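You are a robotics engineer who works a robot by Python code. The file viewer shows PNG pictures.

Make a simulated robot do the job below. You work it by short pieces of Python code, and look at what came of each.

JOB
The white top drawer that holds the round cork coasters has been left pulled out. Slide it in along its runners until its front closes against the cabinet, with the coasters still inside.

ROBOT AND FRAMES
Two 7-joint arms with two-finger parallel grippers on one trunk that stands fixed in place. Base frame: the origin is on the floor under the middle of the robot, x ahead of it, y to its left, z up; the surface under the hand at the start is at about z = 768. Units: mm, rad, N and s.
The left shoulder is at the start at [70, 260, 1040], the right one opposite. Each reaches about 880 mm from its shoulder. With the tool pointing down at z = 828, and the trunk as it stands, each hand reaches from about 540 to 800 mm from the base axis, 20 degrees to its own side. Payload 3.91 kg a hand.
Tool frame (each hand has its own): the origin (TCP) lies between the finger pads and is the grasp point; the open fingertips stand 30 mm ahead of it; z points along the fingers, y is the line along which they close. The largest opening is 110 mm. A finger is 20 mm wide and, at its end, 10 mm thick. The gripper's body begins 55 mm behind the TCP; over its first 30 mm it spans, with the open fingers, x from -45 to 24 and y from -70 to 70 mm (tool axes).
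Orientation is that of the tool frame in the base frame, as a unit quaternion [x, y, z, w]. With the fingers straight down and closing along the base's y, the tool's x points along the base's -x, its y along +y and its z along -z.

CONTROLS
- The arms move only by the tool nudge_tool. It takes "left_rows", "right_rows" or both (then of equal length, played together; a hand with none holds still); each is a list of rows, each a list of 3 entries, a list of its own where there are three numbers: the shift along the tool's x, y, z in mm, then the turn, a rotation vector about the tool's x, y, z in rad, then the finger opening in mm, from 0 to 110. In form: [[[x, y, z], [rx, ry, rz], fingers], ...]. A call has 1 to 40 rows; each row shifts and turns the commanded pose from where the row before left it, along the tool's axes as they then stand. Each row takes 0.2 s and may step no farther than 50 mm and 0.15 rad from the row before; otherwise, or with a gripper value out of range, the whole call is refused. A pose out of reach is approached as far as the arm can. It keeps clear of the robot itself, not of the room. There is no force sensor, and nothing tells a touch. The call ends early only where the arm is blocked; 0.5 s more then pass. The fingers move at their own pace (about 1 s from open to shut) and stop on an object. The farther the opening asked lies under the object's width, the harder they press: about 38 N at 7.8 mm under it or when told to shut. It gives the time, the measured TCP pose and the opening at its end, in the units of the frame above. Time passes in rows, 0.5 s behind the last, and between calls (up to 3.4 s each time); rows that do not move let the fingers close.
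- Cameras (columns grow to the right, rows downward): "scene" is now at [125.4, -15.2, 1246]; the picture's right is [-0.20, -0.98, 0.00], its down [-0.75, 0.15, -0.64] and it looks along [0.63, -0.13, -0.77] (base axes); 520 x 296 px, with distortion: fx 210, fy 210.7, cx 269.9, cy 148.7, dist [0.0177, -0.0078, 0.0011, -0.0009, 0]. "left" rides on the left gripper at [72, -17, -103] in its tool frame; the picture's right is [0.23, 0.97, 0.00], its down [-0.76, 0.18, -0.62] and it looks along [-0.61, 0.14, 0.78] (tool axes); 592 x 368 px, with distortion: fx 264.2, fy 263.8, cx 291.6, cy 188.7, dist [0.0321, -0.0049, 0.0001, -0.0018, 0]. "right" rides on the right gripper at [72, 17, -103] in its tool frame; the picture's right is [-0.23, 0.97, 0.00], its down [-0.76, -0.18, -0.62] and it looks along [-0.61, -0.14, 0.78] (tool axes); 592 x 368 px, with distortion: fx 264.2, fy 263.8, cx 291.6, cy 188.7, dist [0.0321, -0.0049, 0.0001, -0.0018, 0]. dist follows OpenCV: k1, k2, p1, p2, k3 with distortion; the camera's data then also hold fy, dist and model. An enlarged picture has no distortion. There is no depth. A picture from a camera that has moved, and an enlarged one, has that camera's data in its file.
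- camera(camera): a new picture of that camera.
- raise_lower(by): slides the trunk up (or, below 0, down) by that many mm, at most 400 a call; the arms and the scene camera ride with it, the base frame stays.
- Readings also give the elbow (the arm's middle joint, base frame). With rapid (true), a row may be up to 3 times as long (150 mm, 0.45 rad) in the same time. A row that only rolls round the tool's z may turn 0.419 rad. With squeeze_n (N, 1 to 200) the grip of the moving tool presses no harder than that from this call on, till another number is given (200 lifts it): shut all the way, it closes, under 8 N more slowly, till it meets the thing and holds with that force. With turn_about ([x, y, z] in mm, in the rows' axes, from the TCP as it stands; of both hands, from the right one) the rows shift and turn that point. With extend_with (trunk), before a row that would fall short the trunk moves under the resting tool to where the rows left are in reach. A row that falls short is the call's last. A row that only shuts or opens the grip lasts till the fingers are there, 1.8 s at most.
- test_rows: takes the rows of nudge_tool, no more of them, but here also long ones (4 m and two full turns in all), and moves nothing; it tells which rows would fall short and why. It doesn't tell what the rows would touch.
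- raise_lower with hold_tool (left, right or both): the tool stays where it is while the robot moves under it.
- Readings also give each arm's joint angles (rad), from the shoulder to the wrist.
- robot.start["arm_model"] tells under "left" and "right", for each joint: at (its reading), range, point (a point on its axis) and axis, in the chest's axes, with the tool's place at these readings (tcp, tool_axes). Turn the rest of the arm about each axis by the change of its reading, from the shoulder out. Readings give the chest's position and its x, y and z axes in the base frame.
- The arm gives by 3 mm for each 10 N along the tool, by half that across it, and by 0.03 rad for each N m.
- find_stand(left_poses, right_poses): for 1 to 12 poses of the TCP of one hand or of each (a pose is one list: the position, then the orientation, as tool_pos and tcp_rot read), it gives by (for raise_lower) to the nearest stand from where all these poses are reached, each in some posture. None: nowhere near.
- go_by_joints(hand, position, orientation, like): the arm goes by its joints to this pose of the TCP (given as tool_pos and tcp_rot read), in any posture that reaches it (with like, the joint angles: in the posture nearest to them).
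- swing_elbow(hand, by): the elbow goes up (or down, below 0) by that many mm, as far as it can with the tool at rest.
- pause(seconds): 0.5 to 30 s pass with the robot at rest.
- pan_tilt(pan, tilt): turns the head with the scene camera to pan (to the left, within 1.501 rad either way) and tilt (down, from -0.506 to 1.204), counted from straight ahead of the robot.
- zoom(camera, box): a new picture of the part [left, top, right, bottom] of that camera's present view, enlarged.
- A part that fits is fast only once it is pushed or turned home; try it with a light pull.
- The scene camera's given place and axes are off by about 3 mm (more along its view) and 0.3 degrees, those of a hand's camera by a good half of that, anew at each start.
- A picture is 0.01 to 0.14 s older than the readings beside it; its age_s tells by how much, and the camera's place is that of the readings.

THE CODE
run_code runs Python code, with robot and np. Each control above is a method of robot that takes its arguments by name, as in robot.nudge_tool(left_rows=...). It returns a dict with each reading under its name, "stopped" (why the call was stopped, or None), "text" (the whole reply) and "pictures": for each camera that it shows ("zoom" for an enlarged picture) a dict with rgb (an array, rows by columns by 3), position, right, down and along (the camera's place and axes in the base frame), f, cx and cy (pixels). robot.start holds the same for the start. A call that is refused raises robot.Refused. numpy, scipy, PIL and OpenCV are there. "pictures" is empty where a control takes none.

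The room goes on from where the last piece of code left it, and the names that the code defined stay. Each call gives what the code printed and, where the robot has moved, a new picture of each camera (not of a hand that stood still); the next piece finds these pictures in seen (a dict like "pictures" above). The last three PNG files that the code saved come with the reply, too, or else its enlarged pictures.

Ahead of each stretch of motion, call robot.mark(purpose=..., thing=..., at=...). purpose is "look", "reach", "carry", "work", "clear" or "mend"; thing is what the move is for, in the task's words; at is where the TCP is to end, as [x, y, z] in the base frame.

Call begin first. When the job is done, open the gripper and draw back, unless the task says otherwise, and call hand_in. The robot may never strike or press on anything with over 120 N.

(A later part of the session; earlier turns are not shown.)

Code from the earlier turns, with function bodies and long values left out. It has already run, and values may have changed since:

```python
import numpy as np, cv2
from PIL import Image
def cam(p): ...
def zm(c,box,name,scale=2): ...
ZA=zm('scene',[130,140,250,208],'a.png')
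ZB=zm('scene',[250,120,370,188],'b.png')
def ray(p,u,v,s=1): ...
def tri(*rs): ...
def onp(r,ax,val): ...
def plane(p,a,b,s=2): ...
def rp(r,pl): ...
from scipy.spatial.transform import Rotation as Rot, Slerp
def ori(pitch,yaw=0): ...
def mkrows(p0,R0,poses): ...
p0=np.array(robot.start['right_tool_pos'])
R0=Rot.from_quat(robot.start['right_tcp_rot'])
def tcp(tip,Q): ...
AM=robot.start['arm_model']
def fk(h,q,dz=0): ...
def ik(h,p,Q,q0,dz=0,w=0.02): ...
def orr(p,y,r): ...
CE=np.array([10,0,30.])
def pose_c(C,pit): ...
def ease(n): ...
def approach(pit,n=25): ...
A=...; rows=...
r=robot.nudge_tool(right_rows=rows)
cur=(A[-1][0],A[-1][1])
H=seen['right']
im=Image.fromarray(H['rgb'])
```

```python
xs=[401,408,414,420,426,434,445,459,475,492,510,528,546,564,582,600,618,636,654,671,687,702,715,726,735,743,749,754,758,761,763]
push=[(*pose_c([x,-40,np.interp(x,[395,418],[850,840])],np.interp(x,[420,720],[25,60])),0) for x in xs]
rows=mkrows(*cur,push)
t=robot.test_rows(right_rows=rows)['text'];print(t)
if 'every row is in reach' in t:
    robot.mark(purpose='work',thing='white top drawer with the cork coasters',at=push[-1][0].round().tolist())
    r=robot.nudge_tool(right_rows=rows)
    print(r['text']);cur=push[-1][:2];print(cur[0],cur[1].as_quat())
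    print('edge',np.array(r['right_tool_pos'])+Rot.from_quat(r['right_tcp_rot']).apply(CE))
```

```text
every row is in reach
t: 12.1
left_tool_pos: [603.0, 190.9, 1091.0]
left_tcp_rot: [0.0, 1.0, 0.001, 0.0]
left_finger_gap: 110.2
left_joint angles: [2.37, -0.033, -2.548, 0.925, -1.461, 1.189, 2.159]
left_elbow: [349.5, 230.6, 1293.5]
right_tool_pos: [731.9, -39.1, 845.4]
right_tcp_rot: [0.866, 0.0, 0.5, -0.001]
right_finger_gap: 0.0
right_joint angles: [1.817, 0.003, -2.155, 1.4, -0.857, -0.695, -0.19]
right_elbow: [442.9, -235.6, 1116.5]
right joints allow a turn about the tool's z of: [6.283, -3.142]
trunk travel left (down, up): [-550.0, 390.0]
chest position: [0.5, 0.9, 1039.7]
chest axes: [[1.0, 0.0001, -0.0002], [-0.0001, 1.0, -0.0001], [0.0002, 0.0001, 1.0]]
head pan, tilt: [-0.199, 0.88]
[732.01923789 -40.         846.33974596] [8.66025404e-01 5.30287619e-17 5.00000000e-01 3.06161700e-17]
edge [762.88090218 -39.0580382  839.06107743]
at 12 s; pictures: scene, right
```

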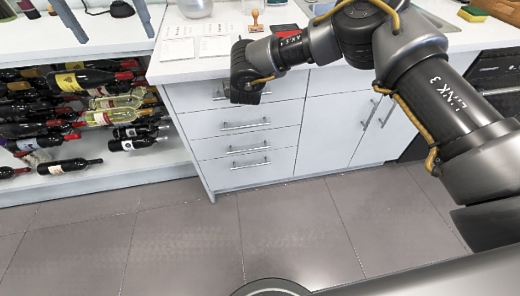

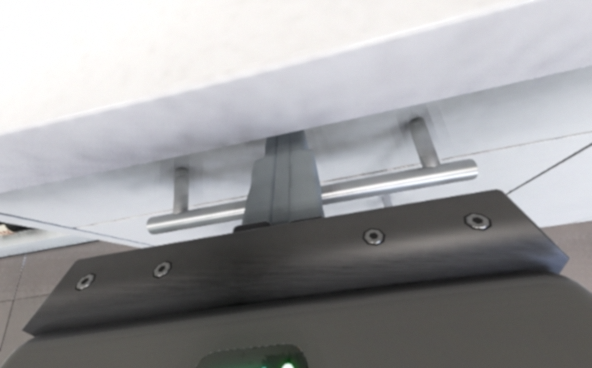

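```python
ZE=zm('scene',[150,72,237,122],'a.png')
ZF=zm('scene',[262,62,349,112],'b.png')
ZG=zm('right',[440,60,592,210],'c.png')
H2=seen['right']
```

```text
a.png {'position': array([ 125.4,  -15. , 1245.7]), 'right': array([-1.980e-01, -9.802e-01,  2.000e-04]), 'down': array([-0.7549,  0.1524, -0.6379]), 'along': array([ 0.6253, -0.1264, -0.7701]), 'f': 1244.1, 'cx': 710.1, 'cy': 452.3, 'age_s': 0.028, 'rgb': (295, 520, 3)}
b.png {'position': array([ 125.4,  -15. , 1245.7]), 'right': array([-1.980e-01, -9.802e-01,  2.000e-04]), 'down': array([-0.7549,  0.1524, -0.6379]), 'along': array([ 0.6253, -0.1264, -0.7701]), 'f': 1246.2, 'cx': 48.7, 'cy': 512.1, 'age_s': 0.028, 'rgb': (295, 520, 3)}
c.png {'position': array([678.9, -56.5, 961.4]), 'right': array([-0.1127, -0.974 , -0.1966]), 'down': array([-0.9212,  0.1765, -0.3465]), 'along': array([ 0.3722,  0.142 , -0.9172]), 'f': 664.6, 'cx': -154.1, 'cy': 319.8, 'age_s': 0.05, 'rgb': (373, 592, 3)}
at 12 s; pictures: a.png, b.png, c.png
```

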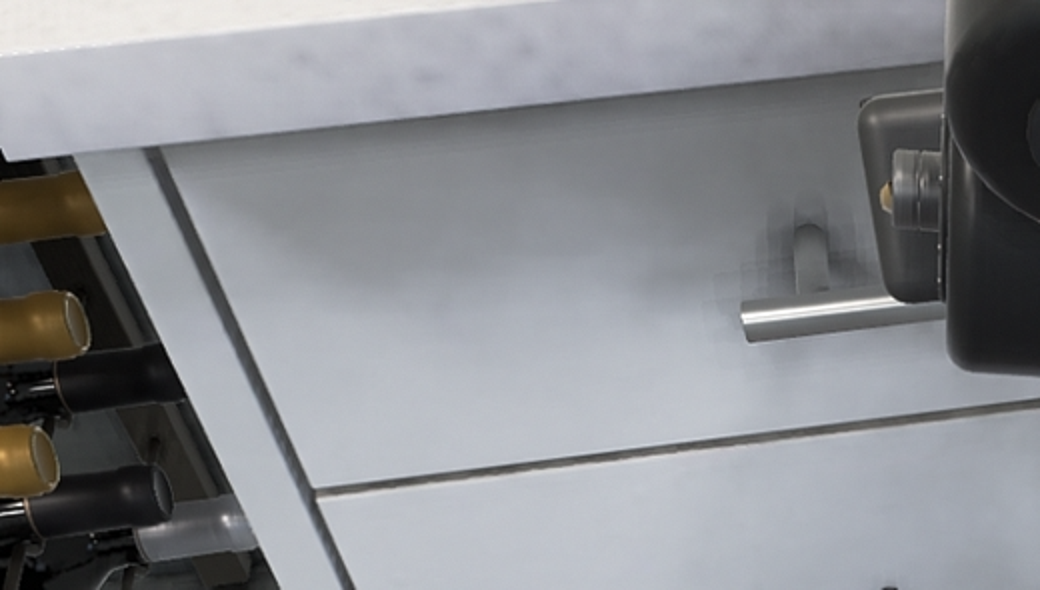

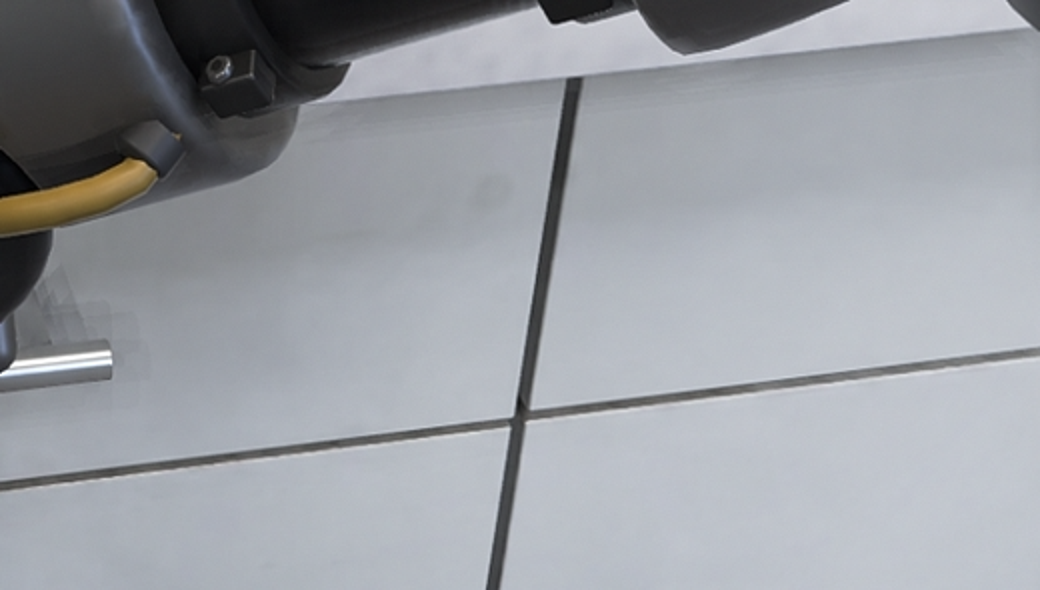

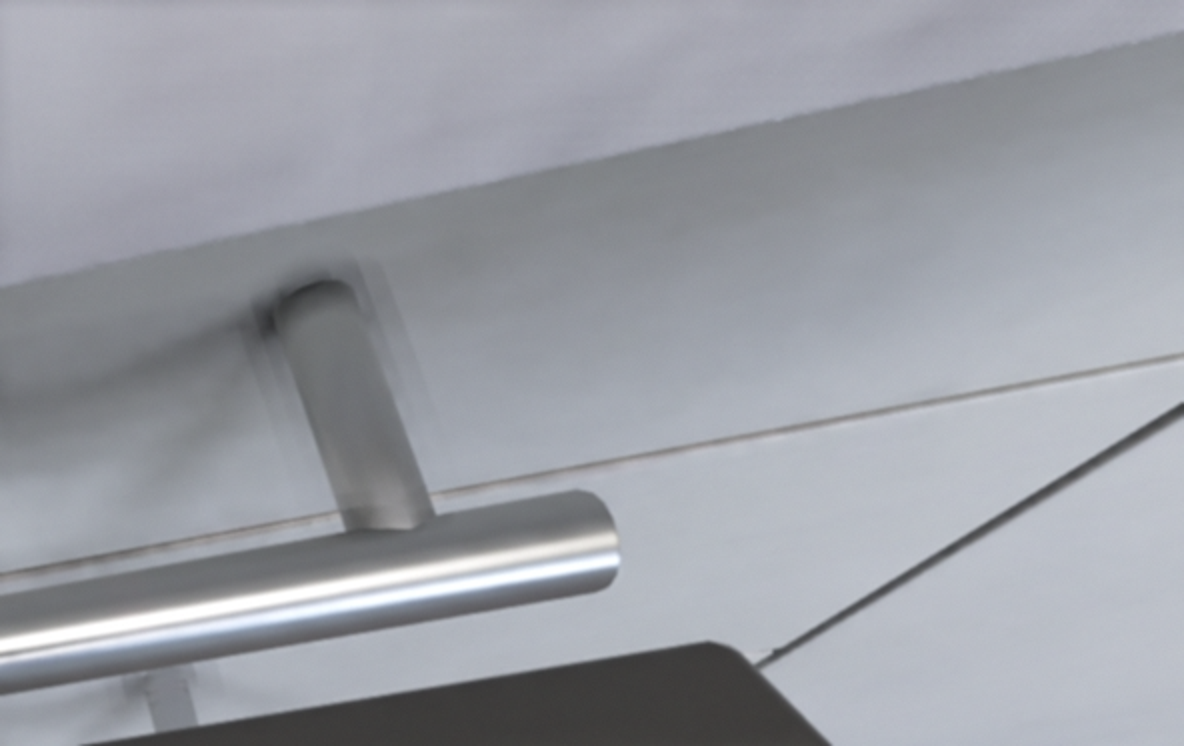

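```python
def gapw(p,cols,r0,r1):
    g=p['rgb'].astype(float).mean(2);out=[]
    for c in cols:
        s=g[r0:r1,c-1:c+2].mean(1);k=s.argmin();bg=np.median(s);w=(bg-s[max(0,k-6):k+7]).clip(0)
        out.append((round(float(r0+k-6+(w*np.arange(len(w))).sum()/w.sum()),2),round(float(w.sum()/(bg-s.min())),2)))
    return out
print(gapw(ZF,[100,150,200,240,290,340,400],170,260))
push=[(*pose_c([x,-40,840],60),0) for x in [765,766.5]]
robot.mark(purpose='work',thing='white top drawer with the cork coasters',at=push[-1][0].round().tolist())
r=robot.nudge_tool(right_rows=mkrows(*cur,push));cur=push[-1][:2]
print(r['right_tool_pos'],r['right_tcp_rot'],r['stopped'],cur[0])
print('edge',np.array(r['right_tool_pos'])+Rot.from_quat(r['right_tcp_rot']).apply(CE))
ZF2=zm('scene',[262,62,349,112],'b.png')
print(gapw(ZF2,[100,150,200,240,290,340,400],170,260))
ZG2=zm('right',[440,60,592,210],'c.png')
```

```text
[(230.0, 4.06), (223.69, 4.18), (217.45, 4.17), (212.39, 4.31), (203.85, 4.22), (197.76, 4.3), (190.23, 4.32)]
[734.6, -40.3, 845.4] [0.866, 0.0, 0.499, -0.001] None [735.51923789 -40.         846.33974596]
edge [765.56987061 -40.25797621 839.00739891]
b.png {'position': array([ 125.4,  -15.1, 1245.7]), 'right': array([-1.981e-01, -9.802e-01,  1.000e-04]), 'down': array([-0.7549,  0.1525, -0.6379]), 'along': array([ 0.6253, -0.1264, -0.7701]), 'f': 1246.2, 'cx': 48.7, 'cy': 512.1, 'age_s': 0.029, 'rgb': (295, 520, 3)}
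[(229.86, 4.02), (223.54, 4.22), (217.31, 4.05), (212.21, 4.04), (203.83, 4.24), (197.67, 4.36), (190.16, 4.3)]
c.png {'position': array([681.9, -56.5, 960.1]), 'right': array([-0.1133, -0.9739, -0.1968]), 'down': array([-0.9206,  0.1774, -0.348 ]), 'along': array([ 0.3739,  0.1417, -0.9166]), 'f': 664.6, 'cx': -154.1, 'cy': 319.8, 'age_s': 0.05, 'rgb': (373, 592, 3)}
at 13 s; pictures: scene, right, b.png, c.png
```

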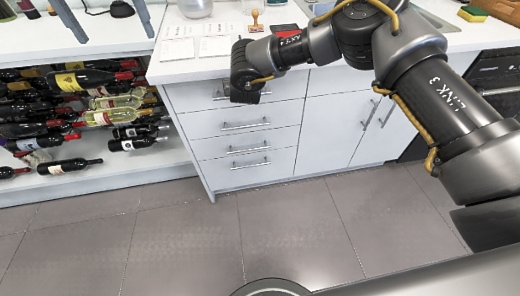

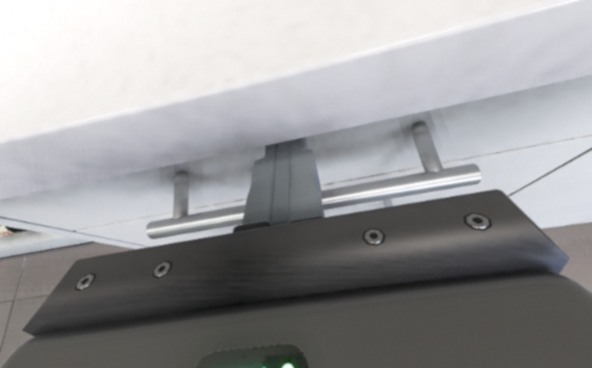

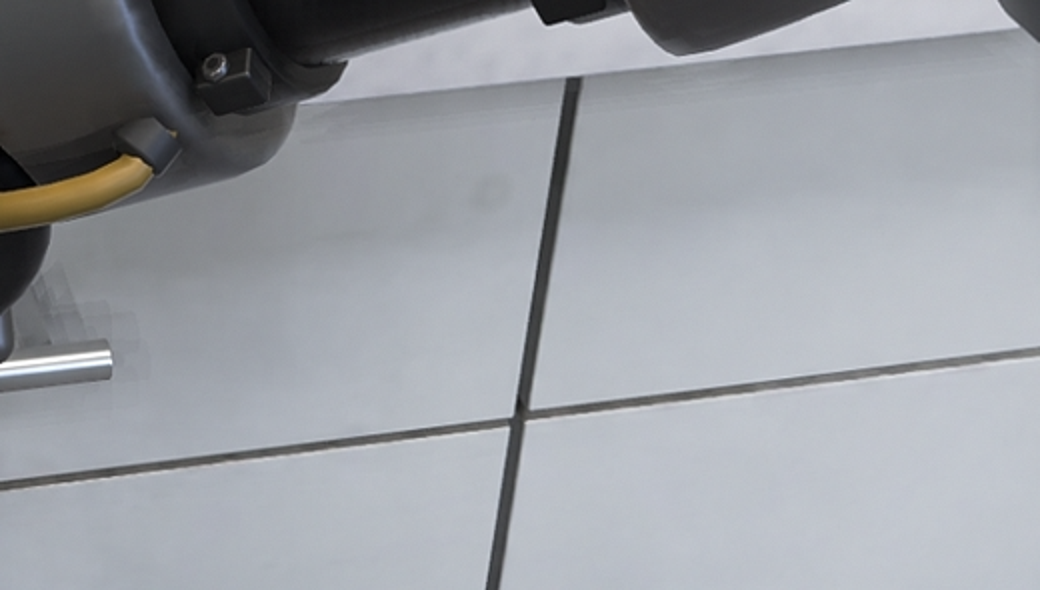

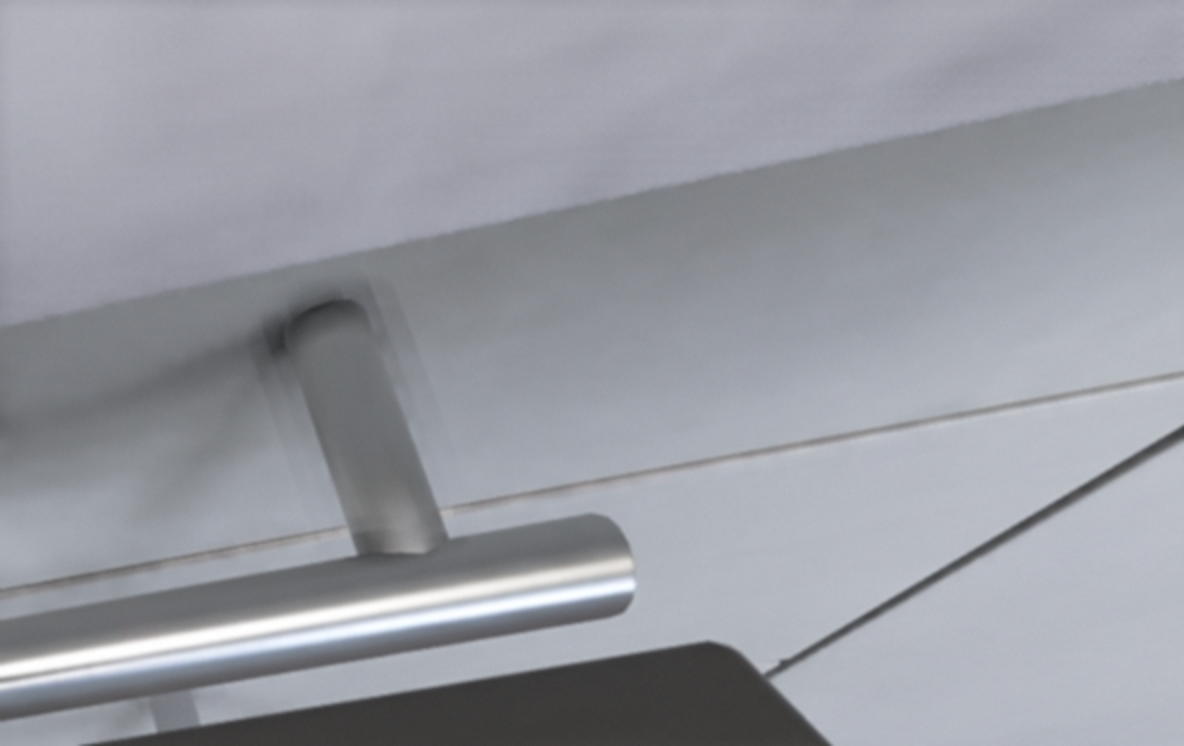

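```python
s=ease(8)
back=[(cur[0]+np.array([-140*k,-20*k,45*k*k]),cur[1],0 if i<1 else 110) for i,k in enumerate(s)]
rows=mkrows(*cur,back)
t=robot.test_rows(right_rows=rows)['text'];print(t)
if 'every row is in reach' in t:
    robot.mark(purpose='clear',thing='white top drawer',at=back[-1][0].round().tolist())
    r=robot.nudge_tool(right_rows=rows);print(r['text']);cur=back[-1][:2]
    ZF3=zm('scene',[262,62,349,112],'b.png')
    print(gapw(ZF3,[100,150,200,240,290,340,400],170,260))
    ZE3=zm('scene',[150,72,237,122],'a.png')
    ZT=zm('scene',[130,0,370,136],'c.png')
```

```text
every row is in reach
t: 14.9
left_tool_pos: [602.9, 190.7, 1090.9]
left_tcp_rot: [0.0, 1.0, 0.001, -0.001]
left_finger_gap: 110.2
left_joint angles: [2.368, -0.033, -2.546, 0.925, -1.463, 1.189, 2.159]
left_elbow: [349.5, 230.6, 1293.5]
right_tool_pos: [595.4, -60.9, 889.8]
right_tcp_rot: [0.865, 0.0, 0.501, -0.002]
right_finger_gap: 110.2
right_joint angles: [2.068, -0.056, -2.189, 1.995, -1.279, -0.735, 0.548]
right_elbow: [407.9, -215.3, 1201.4]
right joints allow a turn about the tool's z of: [2.443, -3.491]
trunk travel left (down, up): [-550.0, 390.0]
chest position: [0.5, 0.8, 1039.9]
chest axes: [[1.0, 0.0, -0.0002], [0.0, 1.0, 0.0], [0.0002, 0.0, 1.0]]
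head pan, tilt: [-0.199, 0.88]
b.png {'position': array([ 125.4,  -15.2, 1245.9]), 'right': array([-0.1981, -0.9802,  0.    ]), 'down': array([-0.7549,  0.1526, -0.6379]), 'along': array([ 0.6253, -0.1264, -0.7701]), 'f': 1246.2, 'cx': 48.7, 'cy': 512.1, 'age_s': 0.047, 'rgb': (295, 520, 3)}
[(186.87, 6.36), (185.7, 7.36), (217.51, 4.47), (212.5, 4.54), (203.85, 4.41), (197.87, 4.6), (190.2, 4.34)]
a.png {'position': array([ 125.4,  -15.2, 1245.9]), 'right': array([-0.1981, -0.9802,  0.    ]), 'down': array([-0.7549,  0.1526, -0.6379]), 'along': array([ 0.6253, -0.1264, -0.7701]), 'f': 1244.1, 'cx': 710.1, 'cy': 452.3, 'age_s': 0.047, 'rgb': (295, 520, 3)}
c.png {'position': array([ 125.4,  -15.2, 1245.9]), 'right': array([-0.1981, -0.9802,  0.    ]), 'down': array([-0.7549,  0.1526, -0.6379]), 'along': array([ 0.6253, -0.1264, -0.7701]), 'f': 457.5, 'cx': 302.4, 'cy': 322.0, 'age_s': 0.047, 'rgb': (295, 520, 3)}
at 15 s; pictures: scene, right, b.png, a.png, c.png
```

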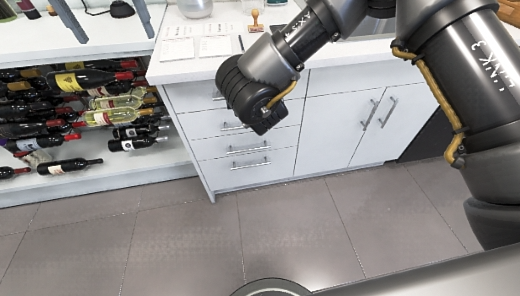

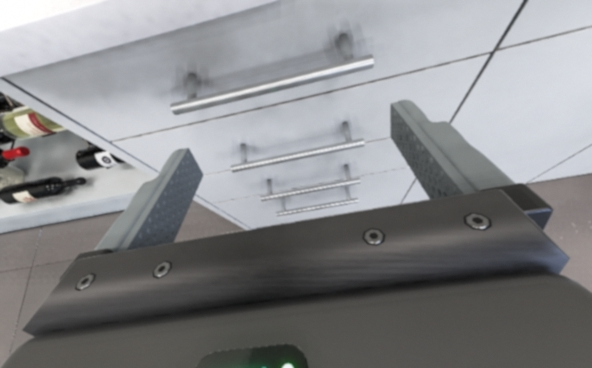

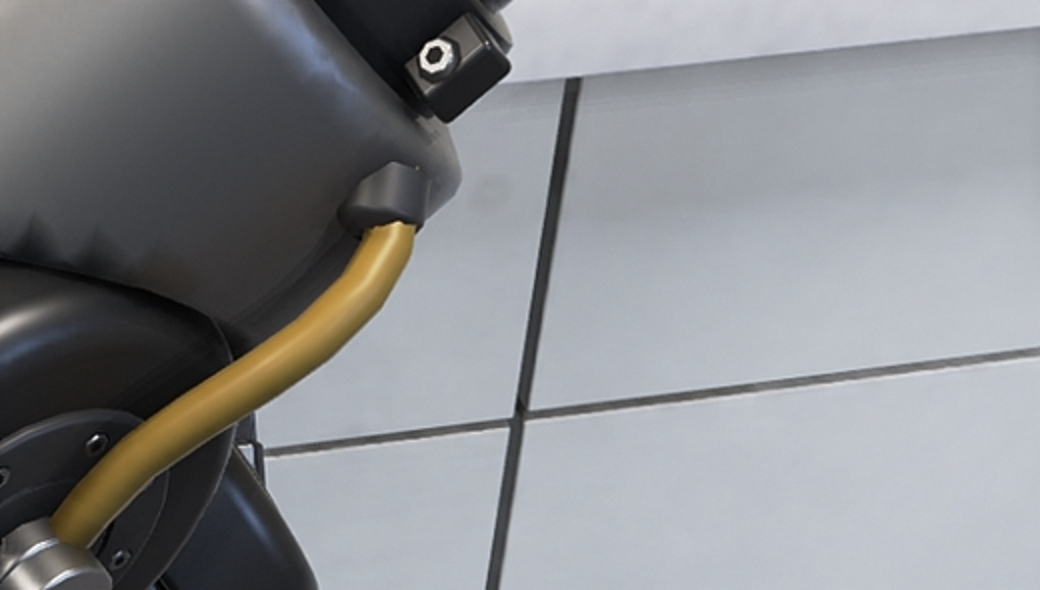

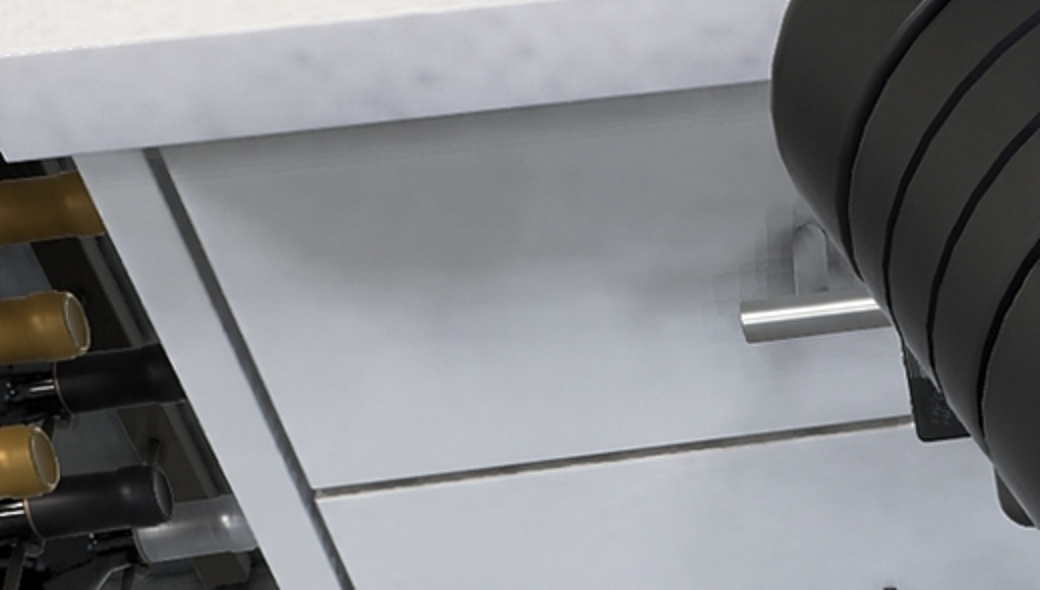

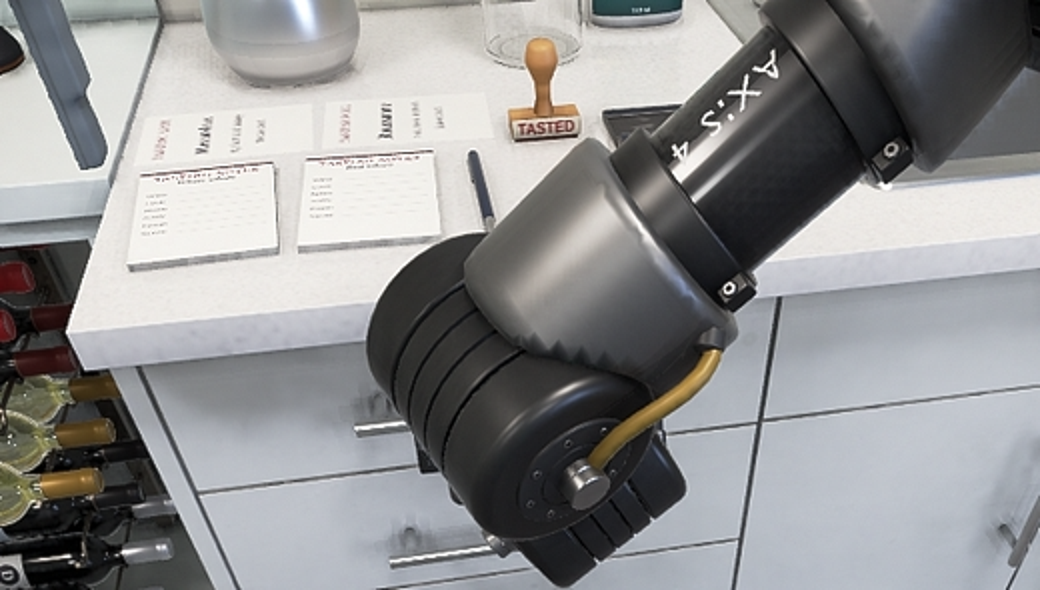

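Request:
hand_in()

```text
Handed in.
```

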